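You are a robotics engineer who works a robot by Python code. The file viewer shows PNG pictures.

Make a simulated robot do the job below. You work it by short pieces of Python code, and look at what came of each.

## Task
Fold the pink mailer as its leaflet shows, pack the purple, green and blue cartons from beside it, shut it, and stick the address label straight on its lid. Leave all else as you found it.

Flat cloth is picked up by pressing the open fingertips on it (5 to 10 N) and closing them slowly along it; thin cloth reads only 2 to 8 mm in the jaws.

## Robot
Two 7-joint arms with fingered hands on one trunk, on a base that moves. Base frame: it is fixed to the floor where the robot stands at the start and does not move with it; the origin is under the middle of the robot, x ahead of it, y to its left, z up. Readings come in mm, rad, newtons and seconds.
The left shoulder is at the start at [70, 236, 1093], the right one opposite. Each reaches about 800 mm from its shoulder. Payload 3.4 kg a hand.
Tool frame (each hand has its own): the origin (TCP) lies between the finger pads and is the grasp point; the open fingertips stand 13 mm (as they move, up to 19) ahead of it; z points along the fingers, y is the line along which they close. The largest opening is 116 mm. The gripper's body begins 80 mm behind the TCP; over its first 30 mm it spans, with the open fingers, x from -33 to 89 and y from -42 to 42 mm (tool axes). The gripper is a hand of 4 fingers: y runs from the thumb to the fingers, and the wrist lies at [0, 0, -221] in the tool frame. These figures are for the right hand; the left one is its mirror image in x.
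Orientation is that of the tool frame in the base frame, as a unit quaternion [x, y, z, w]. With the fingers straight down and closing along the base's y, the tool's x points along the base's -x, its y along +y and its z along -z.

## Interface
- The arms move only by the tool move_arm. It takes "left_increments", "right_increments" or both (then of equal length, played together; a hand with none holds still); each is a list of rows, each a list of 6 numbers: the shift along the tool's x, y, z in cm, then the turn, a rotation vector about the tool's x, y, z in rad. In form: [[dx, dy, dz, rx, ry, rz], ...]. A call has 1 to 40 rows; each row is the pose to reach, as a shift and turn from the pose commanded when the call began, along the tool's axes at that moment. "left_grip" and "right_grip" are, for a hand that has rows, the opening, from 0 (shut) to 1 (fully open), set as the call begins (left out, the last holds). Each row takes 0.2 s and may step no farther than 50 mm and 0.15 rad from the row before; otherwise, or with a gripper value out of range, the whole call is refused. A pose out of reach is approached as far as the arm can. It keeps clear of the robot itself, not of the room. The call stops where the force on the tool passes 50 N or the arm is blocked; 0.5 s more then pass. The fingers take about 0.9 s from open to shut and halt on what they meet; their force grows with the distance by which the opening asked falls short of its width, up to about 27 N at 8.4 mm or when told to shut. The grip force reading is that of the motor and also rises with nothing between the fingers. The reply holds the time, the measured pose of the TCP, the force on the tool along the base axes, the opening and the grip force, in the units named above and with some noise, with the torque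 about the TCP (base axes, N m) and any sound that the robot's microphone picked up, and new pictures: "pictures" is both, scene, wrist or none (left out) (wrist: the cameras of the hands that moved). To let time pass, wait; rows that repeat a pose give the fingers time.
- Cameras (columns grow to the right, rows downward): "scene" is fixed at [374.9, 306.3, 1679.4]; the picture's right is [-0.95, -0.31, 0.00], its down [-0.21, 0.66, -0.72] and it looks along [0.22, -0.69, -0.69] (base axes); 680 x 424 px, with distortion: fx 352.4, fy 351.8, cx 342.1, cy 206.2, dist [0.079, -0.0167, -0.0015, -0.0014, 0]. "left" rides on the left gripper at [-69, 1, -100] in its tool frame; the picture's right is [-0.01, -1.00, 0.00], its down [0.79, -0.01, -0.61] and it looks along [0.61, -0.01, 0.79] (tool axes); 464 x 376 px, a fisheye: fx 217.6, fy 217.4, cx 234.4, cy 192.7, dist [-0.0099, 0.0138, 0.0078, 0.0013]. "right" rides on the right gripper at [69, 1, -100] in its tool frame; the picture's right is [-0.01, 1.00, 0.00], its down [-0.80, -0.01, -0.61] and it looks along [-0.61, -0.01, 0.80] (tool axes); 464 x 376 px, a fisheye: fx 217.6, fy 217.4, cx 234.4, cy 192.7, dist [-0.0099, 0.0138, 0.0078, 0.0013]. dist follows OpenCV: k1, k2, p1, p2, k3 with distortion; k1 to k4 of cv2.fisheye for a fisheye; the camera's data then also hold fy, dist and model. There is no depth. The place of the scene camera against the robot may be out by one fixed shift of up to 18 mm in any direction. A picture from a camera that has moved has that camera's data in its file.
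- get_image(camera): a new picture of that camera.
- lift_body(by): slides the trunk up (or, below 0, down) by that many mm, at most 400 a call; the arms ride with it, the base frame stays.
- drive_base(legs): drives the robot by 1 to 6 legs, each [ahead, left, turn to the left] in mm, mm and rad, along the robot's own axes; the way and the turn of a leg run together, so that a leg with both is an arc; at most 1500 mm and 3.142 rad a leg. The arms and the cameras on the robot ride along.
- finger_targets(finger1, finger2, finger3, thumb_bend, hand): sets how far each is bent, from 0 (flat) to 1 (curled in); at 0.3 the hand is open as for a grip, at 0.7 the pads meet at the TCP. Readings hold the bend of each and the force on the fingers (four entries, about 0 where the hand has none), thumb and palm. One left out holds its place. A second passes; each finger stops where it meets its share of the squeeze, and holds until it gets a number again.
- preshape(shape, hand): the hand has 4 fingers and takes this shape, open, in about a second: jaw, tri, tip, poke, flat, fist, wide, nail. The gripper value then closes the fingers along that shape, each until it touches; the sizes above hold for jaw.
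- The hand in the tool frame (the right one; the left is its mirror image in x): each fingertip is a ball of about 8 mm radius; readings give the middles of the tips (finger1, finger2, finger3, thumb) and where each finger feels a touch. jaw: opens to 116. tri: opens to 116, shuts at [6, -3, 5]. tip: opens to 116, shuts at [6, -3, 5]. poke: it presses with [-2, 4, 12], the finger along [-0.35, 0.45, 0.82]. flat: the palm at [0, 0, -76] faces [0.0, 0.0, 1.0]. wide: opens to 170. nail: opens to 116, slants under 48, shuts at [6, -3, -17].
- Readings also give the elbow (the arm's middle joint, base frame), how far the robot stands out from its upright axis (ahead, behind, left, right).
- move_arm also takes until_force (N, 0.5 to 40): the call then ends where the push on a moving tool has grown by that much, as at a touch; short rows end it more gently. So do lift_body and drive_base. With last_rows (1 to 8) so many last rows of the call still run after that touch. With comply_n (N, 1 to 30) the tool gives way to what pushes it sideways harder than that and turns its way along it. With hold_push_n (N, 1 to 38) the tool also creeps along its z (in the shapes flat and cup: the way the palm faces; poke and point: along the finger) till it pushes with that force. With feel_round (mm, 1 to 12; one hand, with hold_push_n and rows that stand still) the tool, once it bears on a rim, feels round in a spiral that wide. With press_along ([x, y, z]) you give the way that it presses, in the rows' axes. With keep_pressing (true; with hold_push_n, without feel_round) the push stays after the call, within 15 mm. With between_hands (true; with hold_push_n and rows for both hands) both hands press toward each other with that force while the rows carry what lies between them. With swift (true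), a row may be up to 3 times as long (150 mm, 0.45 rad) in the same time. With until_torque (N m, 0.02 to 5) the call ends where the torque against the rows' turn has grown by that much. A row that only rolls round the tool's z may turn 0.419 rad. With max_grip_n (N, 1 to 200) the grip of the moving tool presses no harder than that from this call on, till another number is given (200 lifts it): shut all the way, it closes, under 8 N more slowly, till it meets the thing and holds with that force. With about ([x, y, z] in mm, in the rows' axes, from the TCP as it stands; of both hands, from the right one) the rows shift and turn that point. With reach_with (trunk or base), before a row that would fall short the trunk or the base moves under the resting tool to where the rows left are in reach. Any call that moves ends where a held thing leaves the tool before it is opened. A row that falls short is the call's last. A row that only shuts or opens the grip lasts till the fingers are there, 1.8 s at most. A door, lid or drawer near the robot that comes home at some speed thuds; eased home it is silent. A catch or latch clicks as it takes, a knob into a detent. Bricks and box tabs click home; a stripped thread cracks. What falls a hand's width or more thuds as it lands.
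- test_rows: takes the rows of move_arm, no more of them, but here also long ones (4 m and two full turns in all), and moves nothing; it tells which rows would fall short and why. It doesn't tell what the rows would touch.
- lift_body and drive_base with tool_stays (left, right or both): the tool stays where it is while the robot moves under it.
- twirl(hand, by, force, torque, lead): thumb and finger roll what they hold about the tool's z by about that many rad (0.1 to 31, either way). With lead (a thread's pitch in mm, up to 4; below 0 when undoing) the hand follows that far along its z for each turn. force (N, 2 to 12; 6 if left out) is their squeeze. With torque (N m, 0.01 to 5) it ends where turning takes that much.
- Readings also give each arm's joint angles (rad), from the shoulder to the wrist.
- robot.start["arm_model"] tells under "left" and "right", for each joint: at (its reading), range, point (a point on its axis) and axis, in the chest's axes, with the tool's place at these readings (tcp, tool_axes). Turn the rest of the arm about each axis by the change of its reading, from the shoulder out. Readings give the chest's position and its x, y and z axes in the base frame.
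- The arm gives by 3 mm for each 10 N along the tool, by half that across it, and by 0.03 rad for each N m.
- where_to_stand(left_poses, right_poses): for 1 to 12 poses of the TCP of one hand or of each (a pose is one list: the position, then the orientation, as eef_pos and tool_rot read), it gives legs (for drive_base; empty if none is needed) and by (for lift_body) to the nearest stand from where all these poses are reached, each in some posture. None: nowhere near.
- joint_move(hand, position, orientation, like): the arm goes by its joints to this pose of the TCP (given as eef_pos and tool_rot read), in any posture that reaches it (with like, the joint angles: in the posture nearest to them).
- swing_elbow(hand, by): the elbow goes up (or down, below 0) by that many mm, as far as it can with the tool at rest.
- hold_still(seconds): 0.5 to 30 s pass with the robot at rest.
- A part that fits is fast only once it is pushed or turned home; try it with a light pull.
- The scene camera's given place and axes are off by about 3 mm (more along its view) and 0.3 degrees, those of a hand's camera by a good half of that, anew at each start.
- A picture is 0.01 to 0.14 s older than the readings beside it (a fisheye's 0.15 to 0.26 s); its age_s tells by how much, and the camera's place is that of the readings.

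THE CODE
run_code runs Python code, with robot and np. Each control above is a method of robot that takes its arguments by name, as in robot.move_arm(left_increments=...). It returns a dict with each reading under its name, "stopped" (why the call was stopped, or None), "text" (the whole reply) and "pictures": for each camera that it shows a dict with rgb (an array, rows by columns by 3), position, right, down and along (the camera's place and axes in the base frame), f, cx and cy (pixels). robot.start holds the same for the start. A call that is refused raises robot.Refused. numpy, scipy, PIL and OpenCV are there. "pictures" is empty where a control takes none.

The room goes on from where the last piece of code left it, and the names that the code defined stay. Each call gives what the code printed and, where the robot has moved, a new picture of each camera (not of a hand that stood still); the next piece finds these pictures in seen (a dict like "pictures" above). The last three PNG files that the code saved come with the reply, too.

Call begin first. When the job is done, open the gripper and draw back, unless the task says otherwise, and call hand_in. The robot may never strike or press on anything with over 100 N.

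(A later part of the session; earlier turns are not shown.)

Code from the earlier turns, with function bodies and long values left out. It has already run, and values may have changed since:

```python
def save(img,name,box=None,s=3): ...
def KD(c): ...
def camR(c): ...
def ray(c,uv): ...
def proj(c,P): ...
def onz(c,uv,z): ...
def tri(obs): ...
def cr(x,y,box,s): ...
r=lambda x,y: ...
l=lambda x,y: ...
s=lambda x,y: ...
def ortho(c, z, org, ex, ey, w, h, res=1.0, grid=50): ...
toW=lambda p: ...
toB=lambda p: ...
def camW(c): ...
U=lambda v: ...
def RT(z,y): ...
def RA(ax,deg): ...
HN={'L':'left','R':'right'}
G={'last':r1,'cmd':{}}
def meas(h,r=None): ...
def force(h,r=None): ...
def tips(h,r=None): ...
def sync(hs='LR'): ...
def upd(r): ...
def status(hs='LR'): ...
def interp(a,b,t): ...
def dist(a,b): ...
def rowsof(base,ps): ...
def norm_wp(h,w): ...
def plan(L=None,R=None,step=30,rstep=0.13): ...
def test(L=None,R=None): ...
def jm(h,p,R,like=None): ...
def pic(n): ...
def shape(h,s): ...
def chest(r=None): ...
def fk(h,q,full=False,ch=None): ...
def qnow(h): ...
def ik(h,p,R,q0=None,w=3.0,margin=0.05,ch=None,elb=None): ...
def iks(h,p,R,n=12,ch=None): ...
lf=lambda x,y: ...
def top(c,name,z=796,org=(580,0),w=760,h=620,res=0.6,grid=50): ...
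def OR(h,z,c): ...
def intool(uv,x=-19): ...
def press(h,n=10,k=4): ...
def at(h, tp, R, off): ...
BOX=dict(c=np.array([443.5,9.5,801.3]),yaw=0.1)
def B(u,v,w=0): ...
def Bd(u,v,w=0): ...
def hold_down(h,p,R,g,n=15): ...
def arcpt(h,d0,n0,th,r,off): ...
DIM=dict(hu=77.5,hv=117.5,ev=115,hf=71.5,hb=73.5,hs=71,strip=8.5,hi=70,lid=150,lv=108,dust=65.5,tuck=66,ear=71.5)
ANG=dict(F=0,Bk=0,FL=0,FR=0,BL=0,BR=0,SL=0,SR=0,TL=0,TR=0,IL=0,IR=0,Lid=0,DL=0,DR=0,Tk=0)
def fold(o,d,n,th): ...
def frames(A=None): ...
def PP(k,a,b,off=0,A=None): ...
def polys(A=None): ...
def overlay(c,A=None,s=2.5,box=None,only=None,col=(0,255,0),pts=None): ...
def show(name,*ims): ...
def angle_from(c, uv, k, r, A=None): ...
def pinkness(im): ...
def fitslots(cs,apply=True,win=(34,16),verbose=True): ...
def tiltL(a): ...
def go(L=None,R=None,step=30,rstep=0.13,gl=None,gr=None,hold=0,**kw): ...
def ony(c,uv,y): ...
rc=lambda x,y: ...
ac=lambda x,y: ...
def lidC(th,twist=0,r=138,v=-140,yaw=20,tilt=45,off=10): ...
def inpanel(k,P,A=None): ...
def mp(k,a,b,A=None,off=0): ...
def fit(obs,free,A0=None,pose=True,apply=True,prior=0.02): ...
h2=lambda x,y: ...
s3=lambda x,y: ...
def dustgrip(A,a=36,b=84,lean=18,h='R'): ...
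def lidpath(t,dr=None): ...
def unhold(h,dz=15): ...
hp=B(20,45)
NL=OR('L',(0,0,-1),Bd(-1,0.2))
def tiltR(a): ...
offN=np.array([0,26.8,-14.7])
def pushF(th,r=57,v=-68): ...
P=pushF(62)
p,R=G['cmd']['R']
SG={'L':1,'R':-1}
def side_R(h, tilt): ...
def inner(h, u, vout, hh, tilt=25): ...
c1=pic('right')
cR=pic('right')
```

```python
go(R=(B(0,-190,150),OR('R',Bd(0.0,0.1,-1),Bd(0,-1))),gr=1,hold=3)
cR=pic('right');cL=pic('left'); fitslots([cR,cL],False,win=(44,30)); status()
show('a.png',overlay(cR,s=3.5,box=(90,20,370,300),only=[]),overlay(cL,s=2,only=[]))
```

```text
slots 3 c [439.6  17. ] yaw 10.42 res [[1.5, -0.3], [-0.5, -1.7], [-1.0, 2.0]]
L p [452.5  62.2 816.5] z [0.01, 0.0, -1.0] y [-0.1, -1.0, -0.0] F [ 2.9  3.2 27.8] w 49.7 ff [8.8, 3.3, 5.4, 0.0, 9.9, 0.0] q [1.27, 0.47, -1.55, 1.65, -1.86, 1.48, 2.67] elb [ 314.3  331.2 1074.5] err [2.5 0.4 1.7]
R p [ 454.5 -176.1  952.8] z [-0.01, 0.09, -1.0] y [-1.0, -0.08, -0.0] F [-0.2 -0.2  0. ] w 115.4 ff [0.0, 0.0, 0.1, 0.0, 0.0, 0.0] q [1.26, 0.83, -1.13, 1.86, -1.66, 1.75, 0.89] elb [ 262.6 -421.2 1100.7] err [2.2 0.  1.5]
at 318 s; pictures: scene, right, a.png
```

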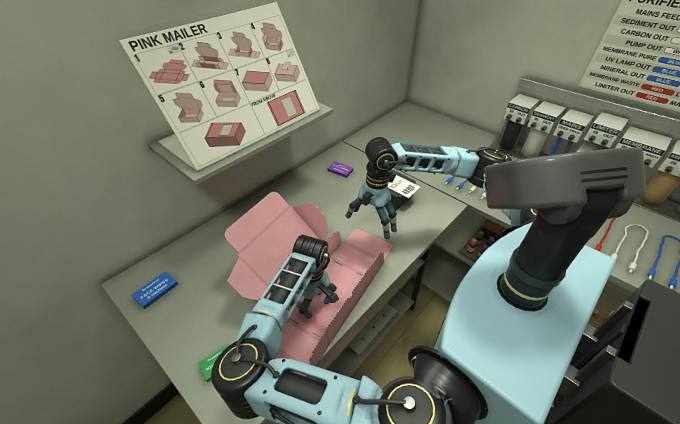

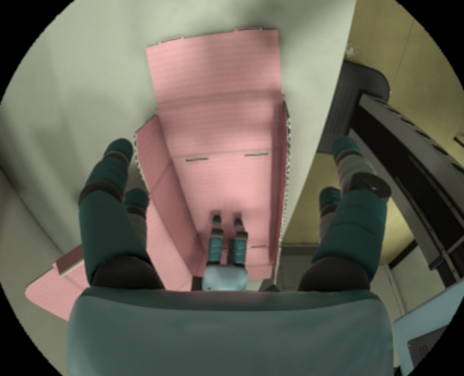

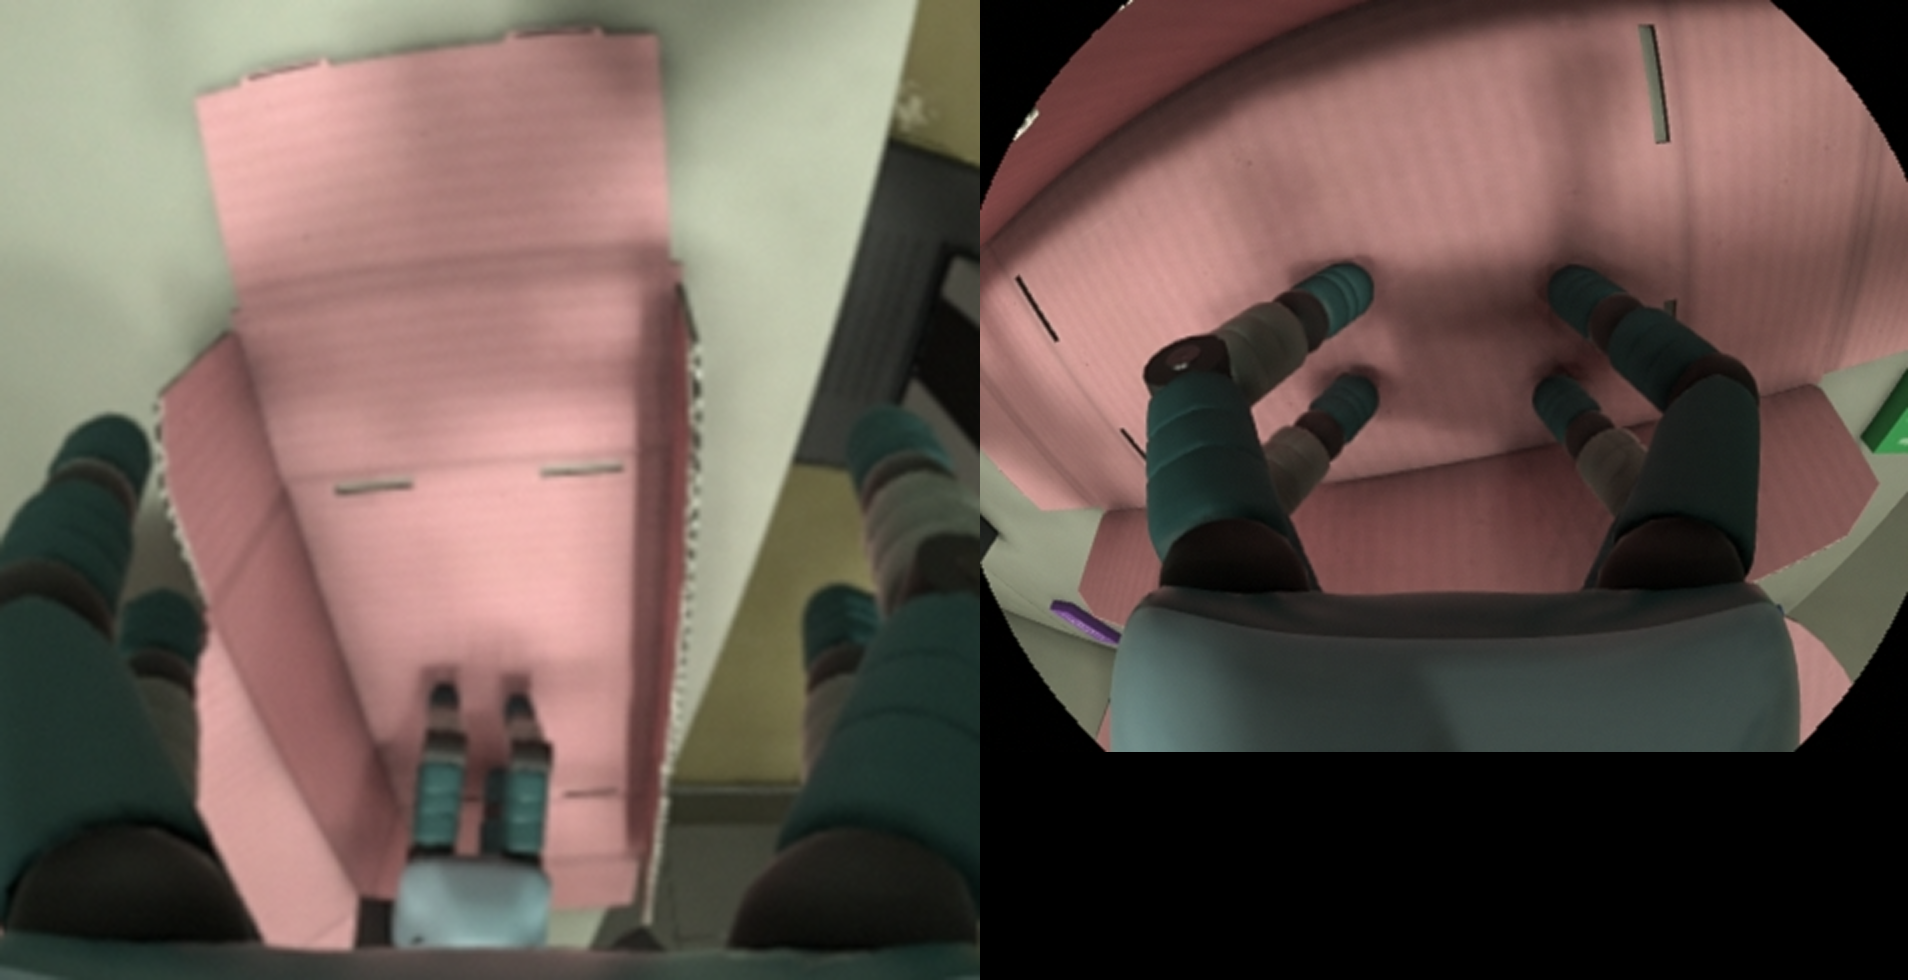

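```python
BOX['c'][:2]=(439.6,17.5); BOX['yaw']=10.4; ANG['F']=96
def ear(h,sg,vend=97,guard=6):
    # sg=-1 front ear, +1 back ear
    g={'gl' if h=='L' else 'gr':0.5}
    go(**{h:inner(h,sg*56,166,100,8)},**g,hold=1)
    r=go(**{h:inner(h,sg*56,166,17.5,8)},step=8,hold=1,until_force=3)
    if r['stopped']: status(h); return False
    for u,v,hh,t in((42,166,17.5,8),(32,166,17.5,8),(20,163,17.5,8),(9,155,17.5,8),(0,140,20,12),(0,125,27,22),(0,110,29,25),(0,vend,29,25)):
        r=go(**{h:inner(h,sg*u,v,hh,t)},step=5,hold=1,until_force=guard); print(u,v,force(h),G['last'][HN[h]+'_finger forces'])
        if r['stopped'] or np.linalg.norm(force(h))>guard+2: return False
    return True
ok=ear('R',-1); c1=pic('right')
if ok: go(R=[inner('R',0,160,29),inner('R',0,180,110,12)],step=12,hold=2)
cR=pic('right'); show('a.png',overlay(c1,dict(FR=126),s=2),overlay(cR,dict(FR=85),s=2))
```

```text
42 166 [-0.8  0.8 -0.2] [0.0, 0.5, 0.0, 0.0, 0.0, 0.0]
32 166 [-3.2 -0.2 -0.1] [0.1, 1.7, 0.0, 0.0, 0.0, 0.0]
20 163 [-2.6 -0.7 -0.5] [0.1, 2.5, 0.0, 0.0, 0.0, 0.1]
9 155 [-1.5 -1.  -0.4] [0.0, 1.7, 0.0, 0.1, 0.1, 0.0]
0 140 [ 0.4 -1.2  0. ] [0.0, 1.1, 0.0, 0.0, 0.0, 0.0]
0 125 [ 0.6 -1.6 -1.4] [0.0, 1.0, 0.0, 0.0, 0.0, 0.1]
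0 110 [ 0.5 -0.8  0.2] [0.1, 1.2, 0.0, 0.1, 0.1, 0.1]
0 97 [ 0.3 -1.  -0.7] [0.0, 1.1, 0.1, 0.0, 0.0, 0.0]
at 338 s; pictures: scene, right, a.png
```

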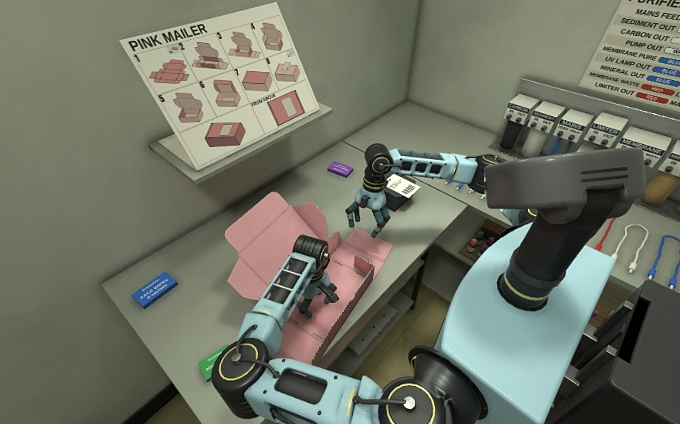

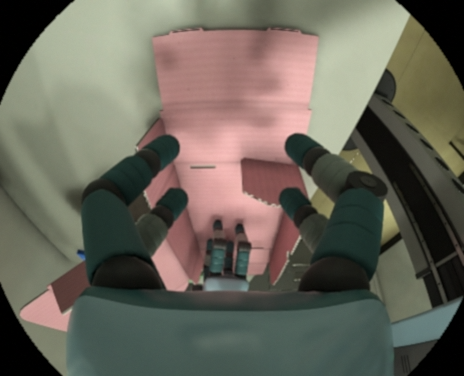

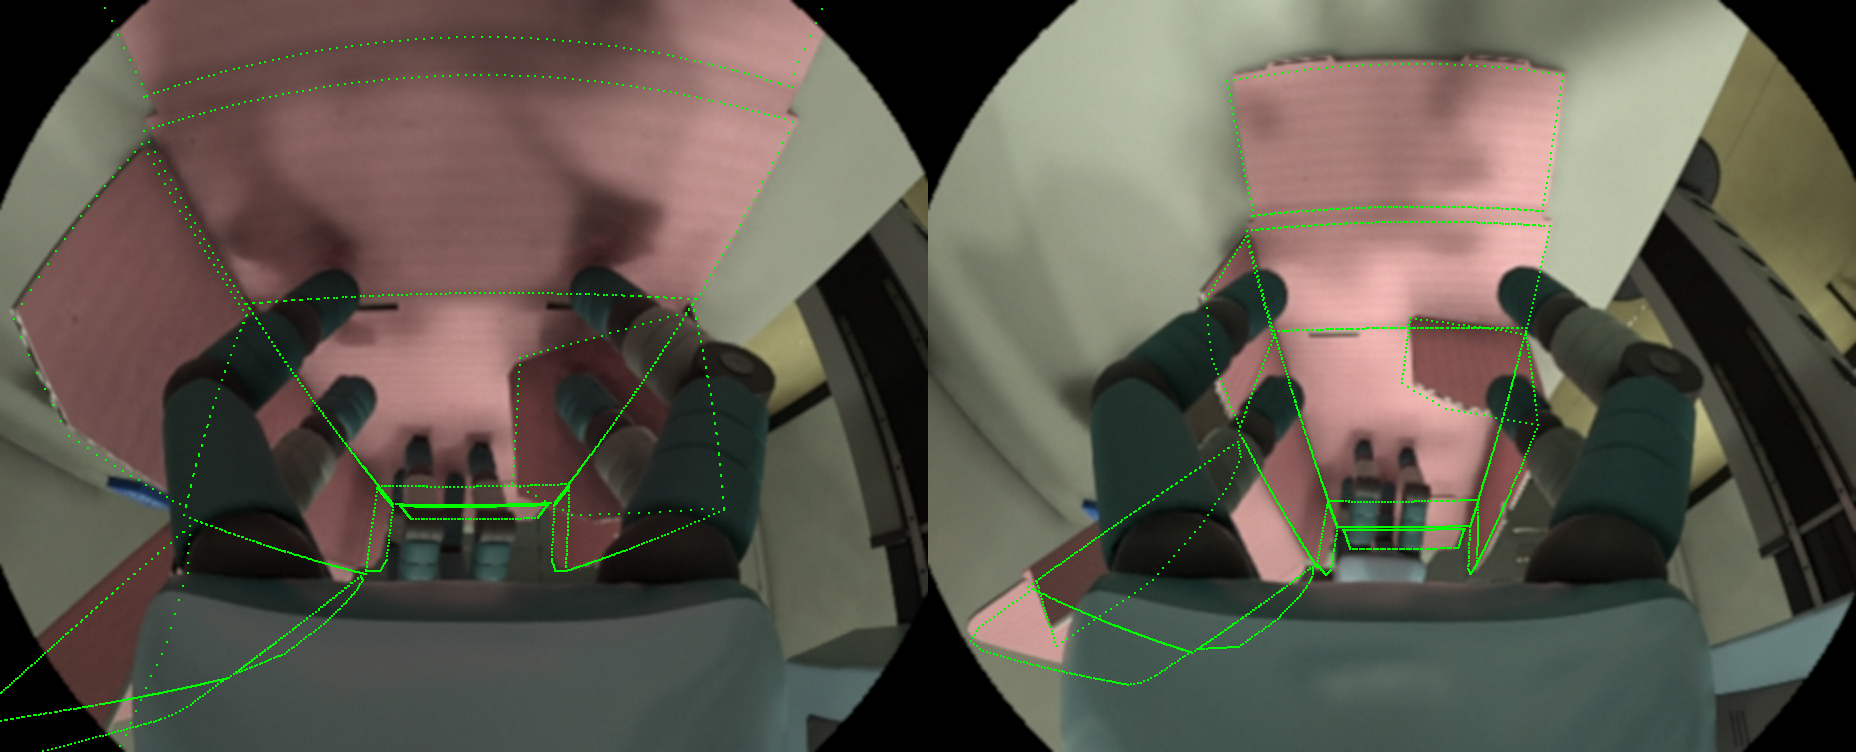

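```python
ANG.update(F=92,FR=84)
ok=ear('R',1); c1=pic('right')
if ok: go(R=[inner('R',0,160,29),inner('R',0,180,110,12)],step=12,hold=2)
cR=pic('right'); show('a.png',overlay(c1,dict(FR=126,BR=126),s=2),overlay(cR,dict(BR=85),s=2))
```

```text
42 166 [ 0.5 -0.1  0.3] [0.1, 0.1, 0.6, 0.1, 0.0, 0.1]
32 166 [ 1.3  0.2 -0.3] [0.0, 0.0, 1.0, 0.0, 0.0, 0.1]
20 163 [1.8 0.2 0. ] [0.0, 0.0, 1.2, 0.1, 0.1, 0.1]
9 155 [ 1.1 -0.4  0.7] [0.0, 0.0, 1.1, 0.0, 0.1, 0.0]
0 140 [-0.4 -1.1  0.2] [0.0, 0.1, 0.9, 0.0, 0.0, 0.0]
0 125 [-1.2 -0.4 -1.8] [0.0, 0.3, 1.1, 0.1, 0.0, 0.0]
0 110 [ 0.  -2.3 -0.1] [0.0, 0.8, 1.1, 0.0, 0.0, 0.0]
0 97 [-0.2 -2.2  0.4] [0.1, 0.8, 1.1, 0.0, 0.0, 0.0]
at 357 s; pictures: scene, a.png
```

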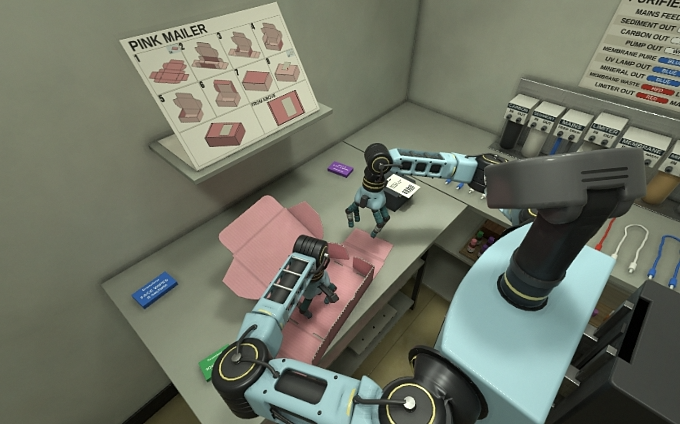

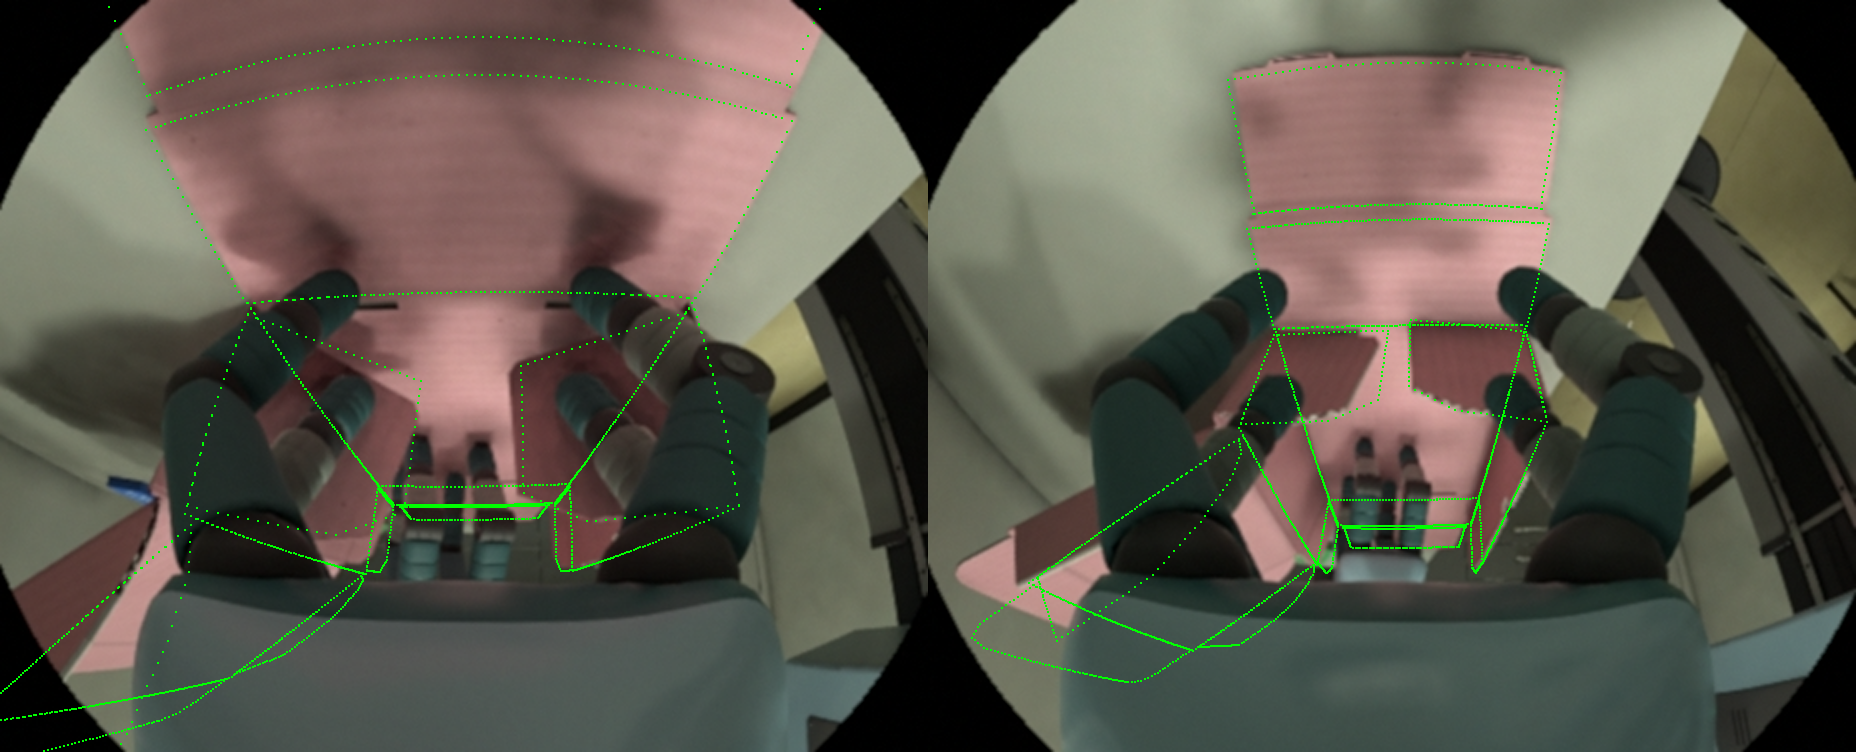

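```python
ANG.update(Bk=77,BR=82)
unhold('L',30)
go(L=[(B(10,50,130),G['cmd']['L'][1]),(B(0,150,150),OR('L',(0,0,-1),Bd(-0.5,1))),(B(0,190,150),side_R('L',8))],gl=1,hold=2)
HR=OR('R',(0,0,-1),Bd(1,-0.1))
go(R=[(B(0,-150,150),OR('R',(0,0,-1),Bd(1,-1))),(B(-3,-25,130),HR)],gr=0.45,hold=1)
cR=pic('right');cL=pic('left'); fitslots([cL],False); fitslots([cR],False)
hold_down('R',B(-3,-25),HR,0.45,22); status()
cL=pic('left'); show('a.png',overlay(cL,s=3,box=(60,0,400,300)))
```

```text
slots 2 c [439.1  20.4] yaw 9.81 res [[0.7, 0.1], [-0.7, -0.1]]
slots 2 c [440.9  17.6] yaw 9.88 res [[-0.4, 2.2], [0.4, -2.2]]
   STOP stopped in row 5 (right hand): the force on the tool changed by as much as was asked; the 
L p [401.8 208.6 940.2] z [0.03, -0.14, -0.99] y [-0.98, -0.18, -0.0] F [-0.8 -0.   0.5] w 115.9 ff [0.1, 0.0, 0.0, 0.1, 0.1, 0.0] q [1.35, 1.15, -1.3, 2.14, -1.55, 1.54, 1.17] elb [ 204.6  474.9 1130. ] err [ -3.5   4.2 -11.1]
R p [442.6  -8.6 816.9] z [0.01, -0.0, -1.0] y [0.07, -1.0, 0.0] F [ 0.2 -1.  21.7] w 51.6 ff [2.0, 6.1, 5.7, 0.1, 8.2, 0.0] q [1.24, 0.29, -1.52, 1.55, -1.89, 1.51, -0.39] elb [ 321.  -288.5 1064.1] err [0. 0. 0.]
at 370 s; pictures: scene, right, left, a.png
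```

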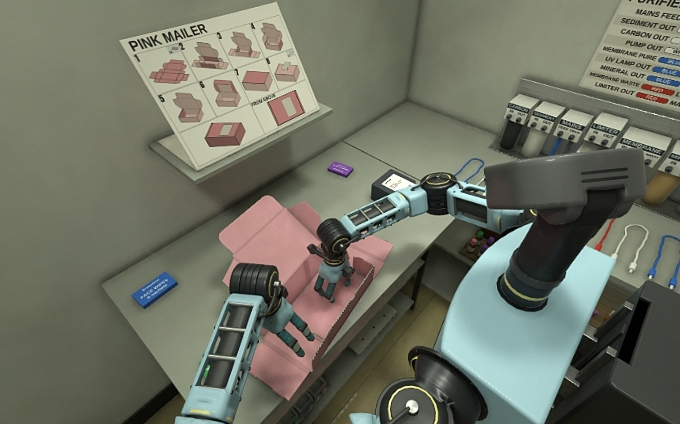

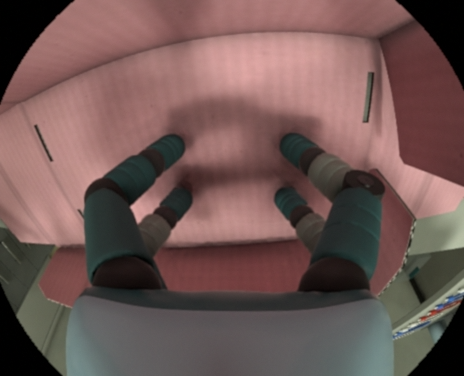

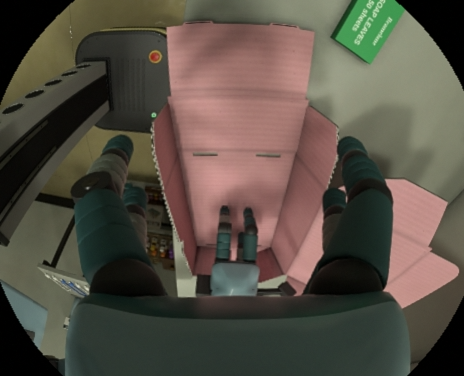

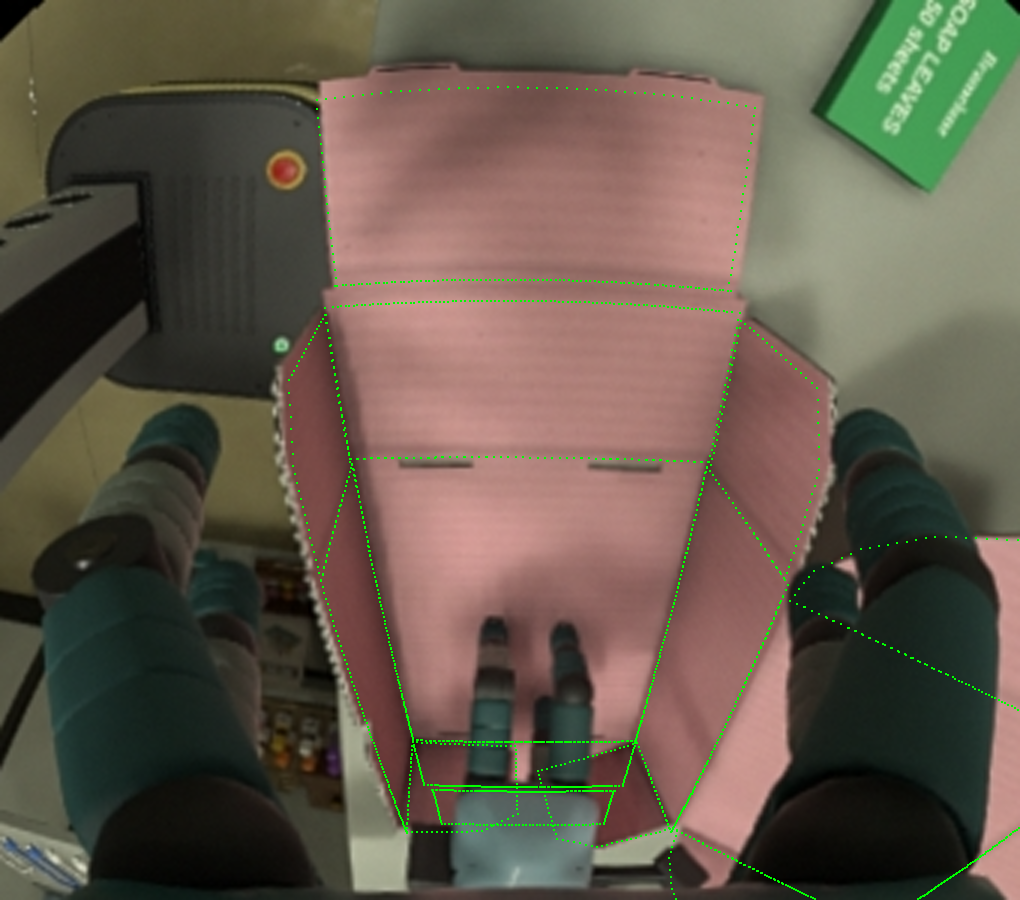

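```python
print(chest()[0]); sync('L')
BOX['c'][:2]=(439.8,18.8); BOX['yaw']=9.9
ok=ear('L',-1)
if ok: go(L=[inner('L',0,160,29),inner('L',0,180,110,12)],step=12,hold=2)
c1=pic('left')
if ok: ok=ear('L',1)
if ok: go(L=[inner('L',0,160,29),inner('L',0,180,110,12)],step=12,hold=2)
status()
cL=pic('left'); show('a.png',overlay(c1,dict(FL=85),s=2),overlay(cL,dict(FL=85,BL=85),s=2))
```

```text
[  -3.2    0.3 1150.8]
42 166 [-1.5 -0.  -0.6] [0.0, 0.7, 0.0, 0.0, 0.0, 0.1]
32 166 [-0.7 -0.4 -0.6] [0.0, 1.2, 0.0, 0.1, 0.0, 0.0]
20 163 [-0.6 -0.4  0.1] [0.0, 1.2, 0.0, 0.1, 0.0, 0.0]
9 155 [-0.9  0.7 -0.5] [0.0, 1.3, 0.0, 0.0, 0.0, 0.0]
0 140 [-0.6  0.6 -1.3] [0.0, 1.1, 0.0, 0.0, 0.2, 0.0]
0 125 [-0.8  1.2 -0.2] [0.0, 1.2, 0.0, 0.0, 0.1, 0.0]
0 110 [-0.7  0.8 -0.4] [0.0, 1.1, 0.1, 0.1, 0.0, 0.0]
0 97 [0.6 2.1 0. ] [0.0, 1.2, 0.0, 0.1, 0.1, 0.0]
   STOP stopped in row 5 (left hand): the force on the tool changed by as much as was asked; the c
L p [464.8 209.7 874.6] z [0.02, -0.14, -0.99] y [-0.99, -0.17, 0.0] F [ 1.  -0.3 -0.2] w 57.7 ff [0.1, 0.0, 0.9, 0.1, 0.1, 0.0] q [1.23, 0.98, -1.34, 1.84, -1.69, 1.45, 1.01] elb [ 236.   447.3 1102.9] err [0. 0. 0.]
L p [464.8 209.7 874.6] z [0.02, -0.14, -0.99] y [-0.99, -0.17, 0.0] F [ 1.  -0.3 -0.2] w 57.7 ff [0.1, 0.0, 0.9, 0.1, 0.1, 0.0] q [1.23, 0.98, -1.34, 1.84, -1.69, 1.45, 1.01] elb [ 236.   447.3 1102.9] err [0. 0. 0.]
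R p [442.5  -8.5 817.1] z [0.0, -0.0, -1.0] y [0.07, -1.0, 0.0] F [ 0.6 -0.2 21.4] w 52.5 ff [2.6, 6.9, 8.1, 0.1, 3.8, 0.1] q [1.23, 0.29, -1.52, 1.54, -1.9, 1.51, -0.39] elb [ 322.2 -287.9 1064.6] err [-0.1  0.   0.2]
at 394 s; pictures: scene, left, a.png
```

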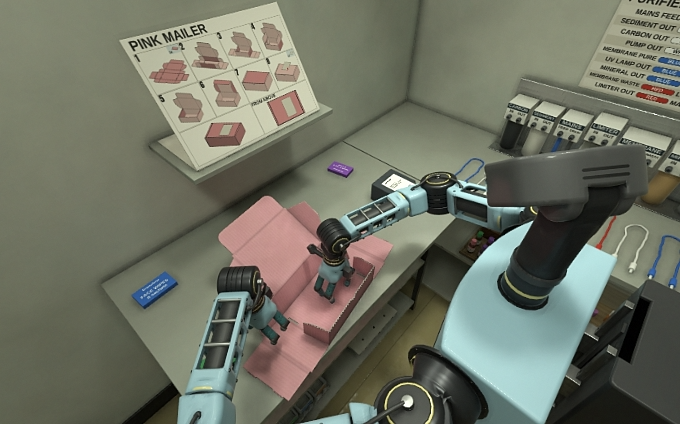

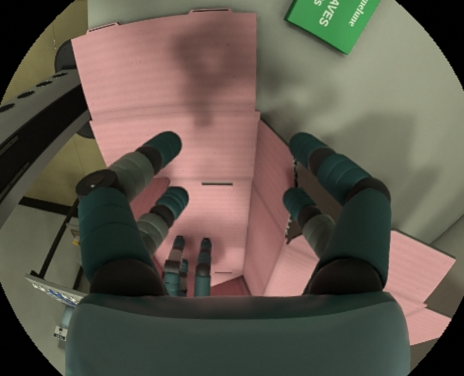

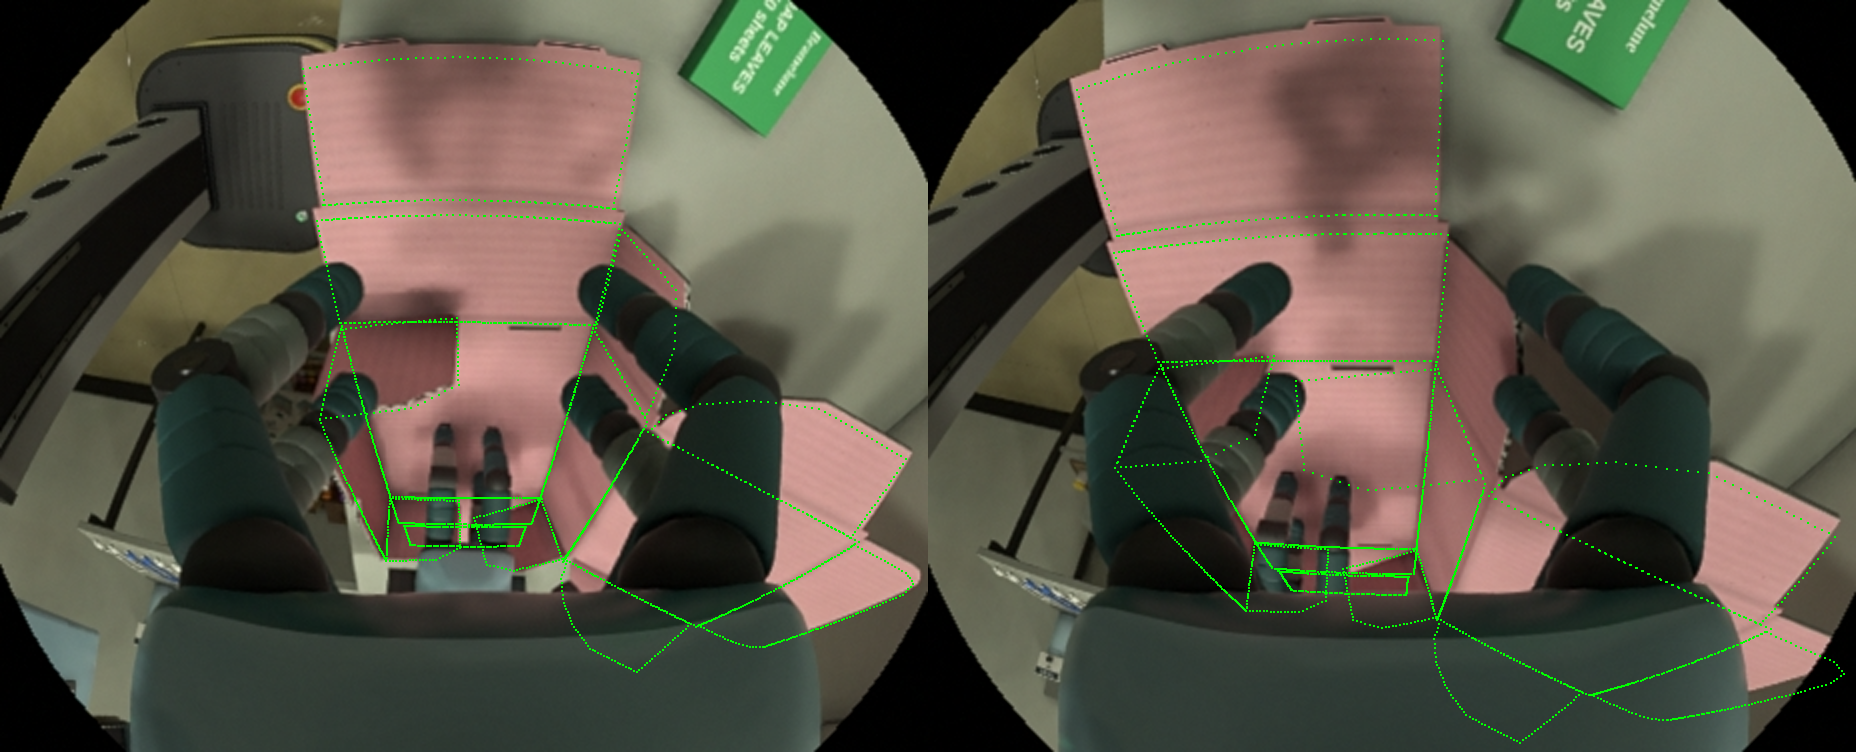

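```python
ANG.update(FL=85,F=89)
go(L=[inner('L',56,174,95,12),inner('L',76,174,90,12)],step=10,hold=1)
r=go(L=inner('L',76,174,19,12),step=8,hold=1,until_force=2.5); status('L')
if not r['stopped']:
    for u,v,hh,t in((62,170,19,12),(50,166,17.5,8),(42,166,17.5,8),(32,166,17.5,8),(20,163,17.5,8),(9,155,17.5,8),(0,140,18,10),(0,125,24,20),(0,110,28,25),(0,98,28,25)):
        r=go(L=inner('L',u,v,hh,t),step=5,hold=1,until_force=6); print(u,v,force('L'),G['last']['left_finger forces'])
        if r['stopped']: break
    else: go(L=[inner('L',0,160,29),inner('L',0,180,110,12)],step=12,hold=2)
cL=pic('left'); show('a.png',overlay(cL,dict(FL=85,BL=85),s=3))
```

```text
L p [480.8 223.  821.8] z [0.04, -0.2, -0.98] y [-0.98, -0.17, -0.0] F [-0.1  0.   0.6] w 57.6 ff [0.0, 0.0, 0.0, 0.0, 0.0, 0.0] q [1.12, 0.97, -1.35, 1.71, -1.71, 1.29, 0.88] elb [ 230.5  448.4 1085.4] err [-0.6  0.4  0.6]
62 170 [-0.2  0.1  0. ] [0.0, 0.0, 0.0, 0.0, 0.0, 0.1]
50 166 [ 0.5  0.4 -0.1] [0.1, 0.0, 0.4, 0.0, 0.1, 0.0]
42 166 [ 0.4 -0.   0.6] [0.1, 0.0, 0.7, 0.0, 0.1, 0.0]
32 166 [ 1.5  0.  -0.7] [0.0, 0.1, 1.1, 0.0, 0.0, 0.0]
20 163 [ 1.2  0.8 -0.3] [0.0, 0.0, 1.2, 0.0, 0.0, 0.1]
9 155 [ 0.8  0.6 -0.1] [0.0, 0.0, 1.2, 0.0, 0.0, 0.0]
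0 140 [0.2 0.8 1. ] [0.0, 0.0, 1.0, 0.1, 0.0, 0.1]
0 125 [0.  0.9 0.3] [0.0, 0.3, 0.9, 0.0, 0.0, 0.0]
0 110 [ 0.3  1.6 -0.7] [0.0, 0.8, 1.1, 0.0, 0.0, 0.0]
0 98 [-0.4  2.8  0.6] [0.0, 0.8, 1.1, 0.0, 0.1, 0.0]
at 417 s; pictures: scene, left, a.png
```

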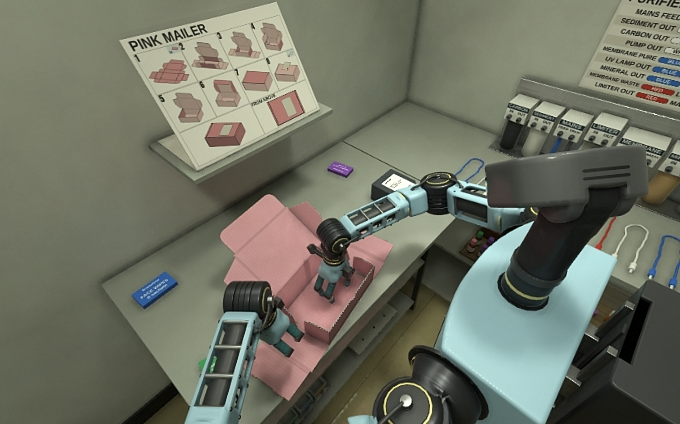

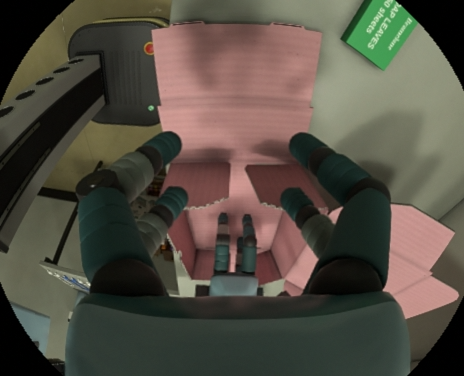

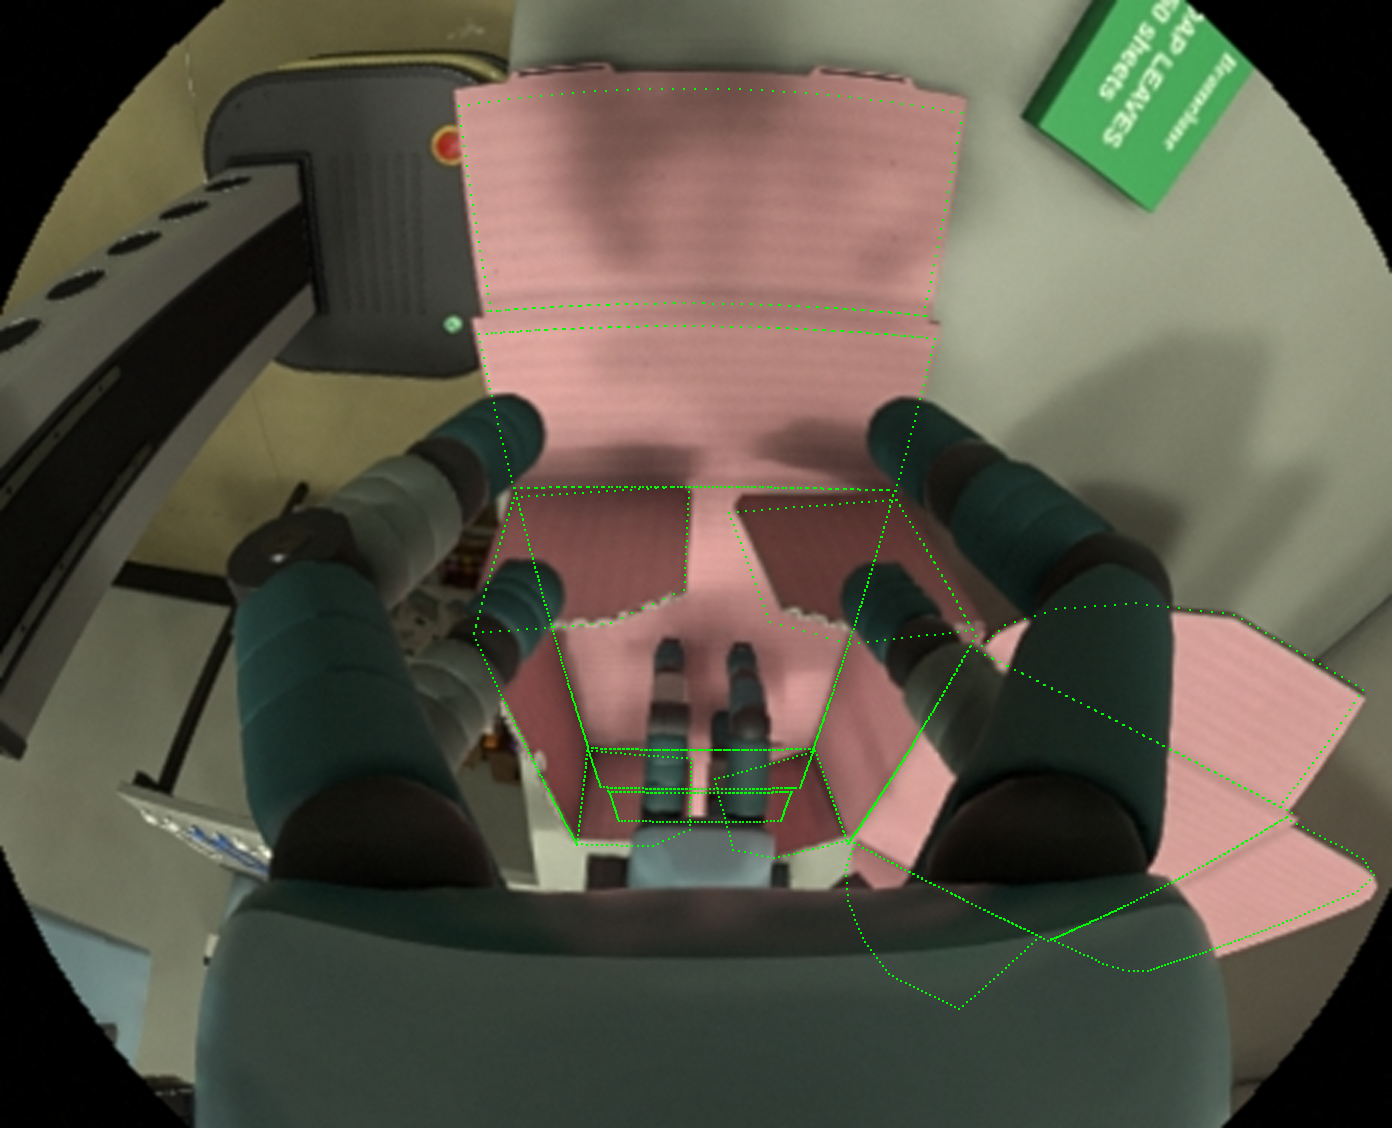

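```python
DIM.update(hv=119,ev=116.3,hs=72.3,strip=7.3,hi=71.5,hf=72.5,hb=74.5); ANG.update(BL=81,Bk=76)
unhold('R',12)
HS=OR('R',(0,0,-1),Bd(0,-1))
go(R=(B(0,-25,115),HR),gr=0.15,step=20); go(R=(B(0,-62,115),HS),hold=1)
go(R=(B(0,-62,40),HS),step=12,until_force=3)
hold_down('R',B(0,-62),HS,0.15,27); sync('L')
go(L=(B(-40,250,110),OR('L',(0,0,-1),Bd(1,0.3))),gl=1,hold=3); status()
cL=pic('left'); a=top(cL,None,z=802.5,org=(400,220),w=300,h=260,res=0.3,grid=20); show('a.png',a,overlay(cL,s=2))
```

```text
STOP stopped in row 2 (right hand): the force on the tool changed by as much as was asked; the 
L p [356.9 259.4 910.9] z [-0.01, 0.0, -1.0] y [-0.44, 0.9, 0.0] F [-0.1 -0.5  0.1] w 115.2 ff [0.0, 0.0, 0.0, 0.1, 0.0, 0.0] q [1.18, 1.3, -1.24, 2.29, -1.67, 1.61, -0.14] elb [ 165.4  493.8 1125.2] err [-0.5  1.2 -0.4]
R p [449.3 -42.8 817.2] z [0.0, 0.0, -1.0] y [-0.98, -0.18, -0.0] F [-1.  -3.1 26.9] w 16.9 ff [4.7, 10.6, 4.7, 0.0, 6.8, 0.0] q [1.17, 0.38, -1.44, 1.59, -1.94, 1.55, 1.0] elb [ 308.4 -312.  1053.1] err [-0.1  0.   0.3]
at 432 s; pictures: scene, right, left, a.png
```

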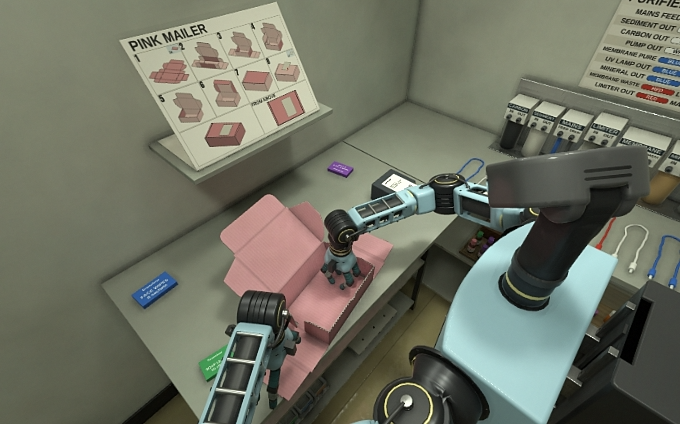

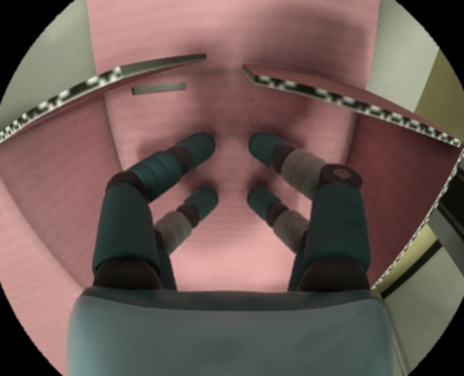

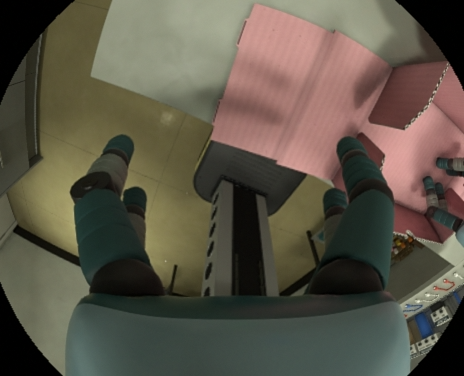

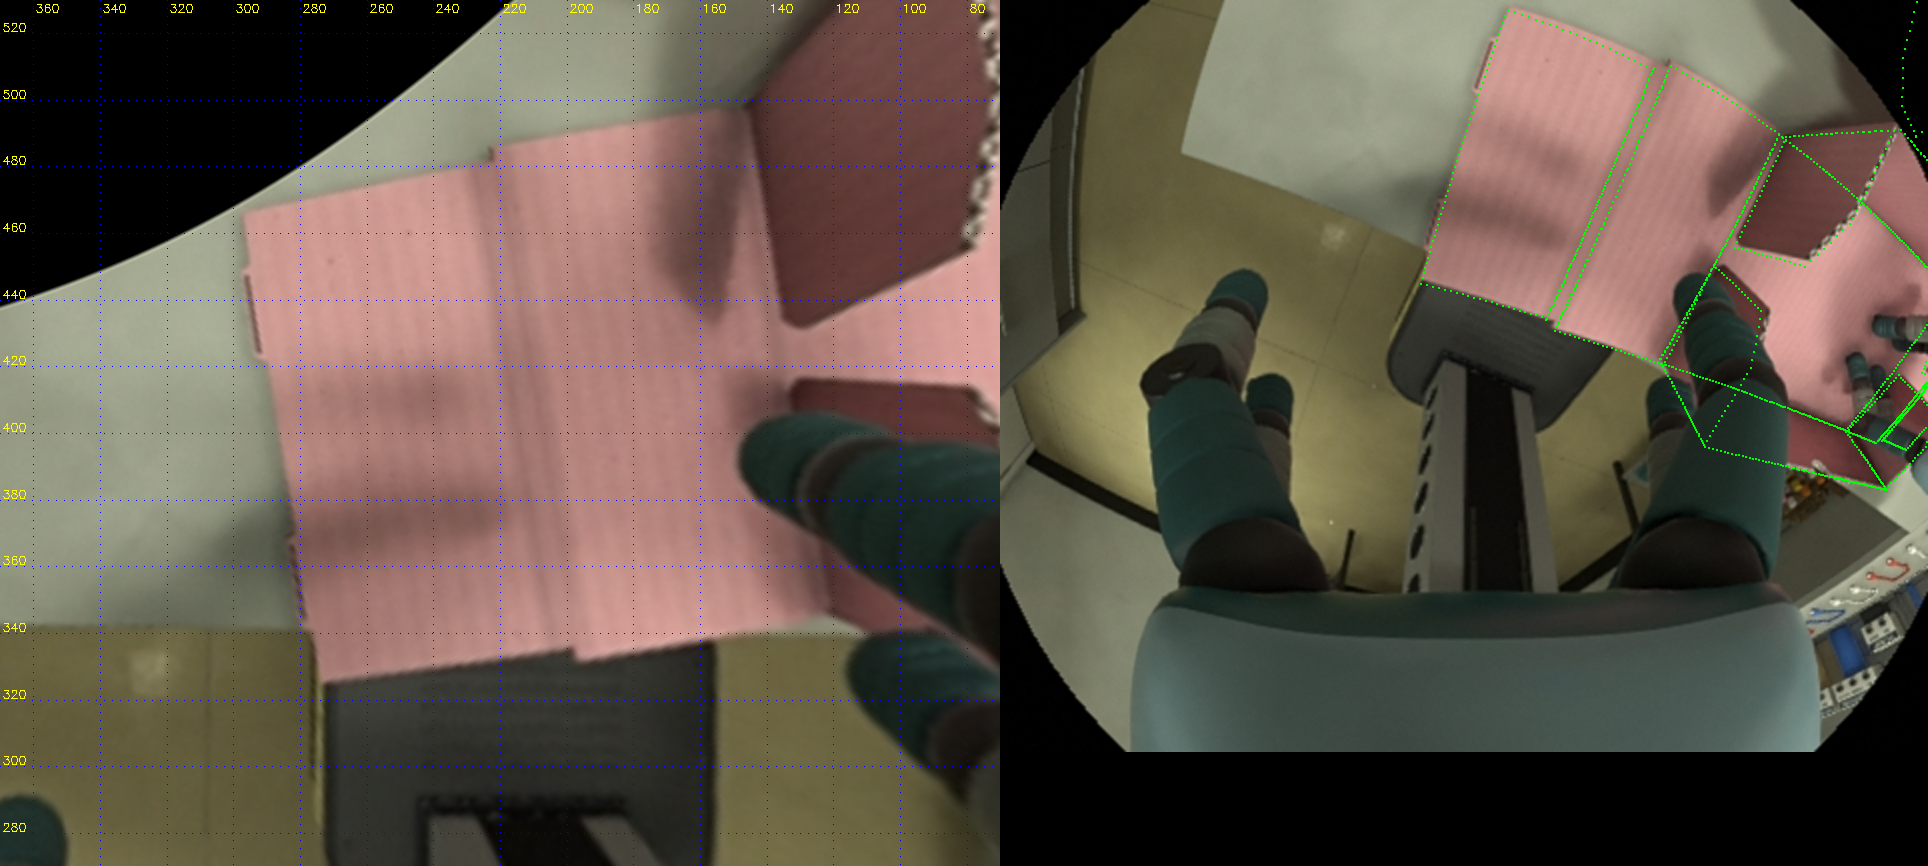

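```python
def Cgrip(h,tilt,yaw=0,frame=Bd):
    t,y=np.radians(tilt),np.radians(yaw)
    m=frame(np.sin(y),-SG[h]*np.cos(y)); z=m*np.sin(t)-np.array([0,0,np.cos(t)])
    return OR(h,z,frame(np.cos(y),SG[h]*np.sin(y)))
Wd=lambda a,b,c=0:np.array([a,b,c],float)
R0=Cgrip('L',48,38,Wd); lead=np.array([-19,43,5.])
wp=[at('L',(305,295,850),R0,lead),at('L',(305,295,789),R0,lead),at('L',(330,262,789),R0,lead)]
test(L=wp)
go(L=wp[0],gl=0.6,hold=2); print(G['last']['left_fingertips']); 
lead=np.array(G['last']['left_fingertips'][0])
go(L=at('L',(305,295,789),R0,lead),step=12,hold=2,until_force=3); status('L'); print(tips('L'))
```

```text
every row is in reach
left fingertips at the last pose, as now bent (base frame): [[574.0, 74.0, 772.0], [537.0, 65.0, 772.0], [558.0, -21.0, 870.0], [595.0, -12.0, 869.0]]
[[-18.7, 42.2, 4.4], [19.4, 43.0, 4.5], [19.8, -43.9, 5.2], [-18.8, -42.6, 4.6]]
L p [305.3 264.1 821. ] z [0.46, -0.58, -0.67] y [-0.41, 0.53, -0.74] F [ 0.1 -0.5  1.3] w 69.2 ff [0.0, 0.1, 0.0, 0.0, 0.0, 0.0] q [1.2, 1.92, -2.05, 2.35, -1.0, 0.26, -1.34] elb [  -2.4  503.6 1166. ] err [-0.3  0.3 -2.3]
[[304.7 295.3 786.7]
 [274.4 272.2 786. ]
 [310.2 225.7 850.1]
 [339.8 250.5 849.6]]
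at 438 s; pictures: scene, left
```

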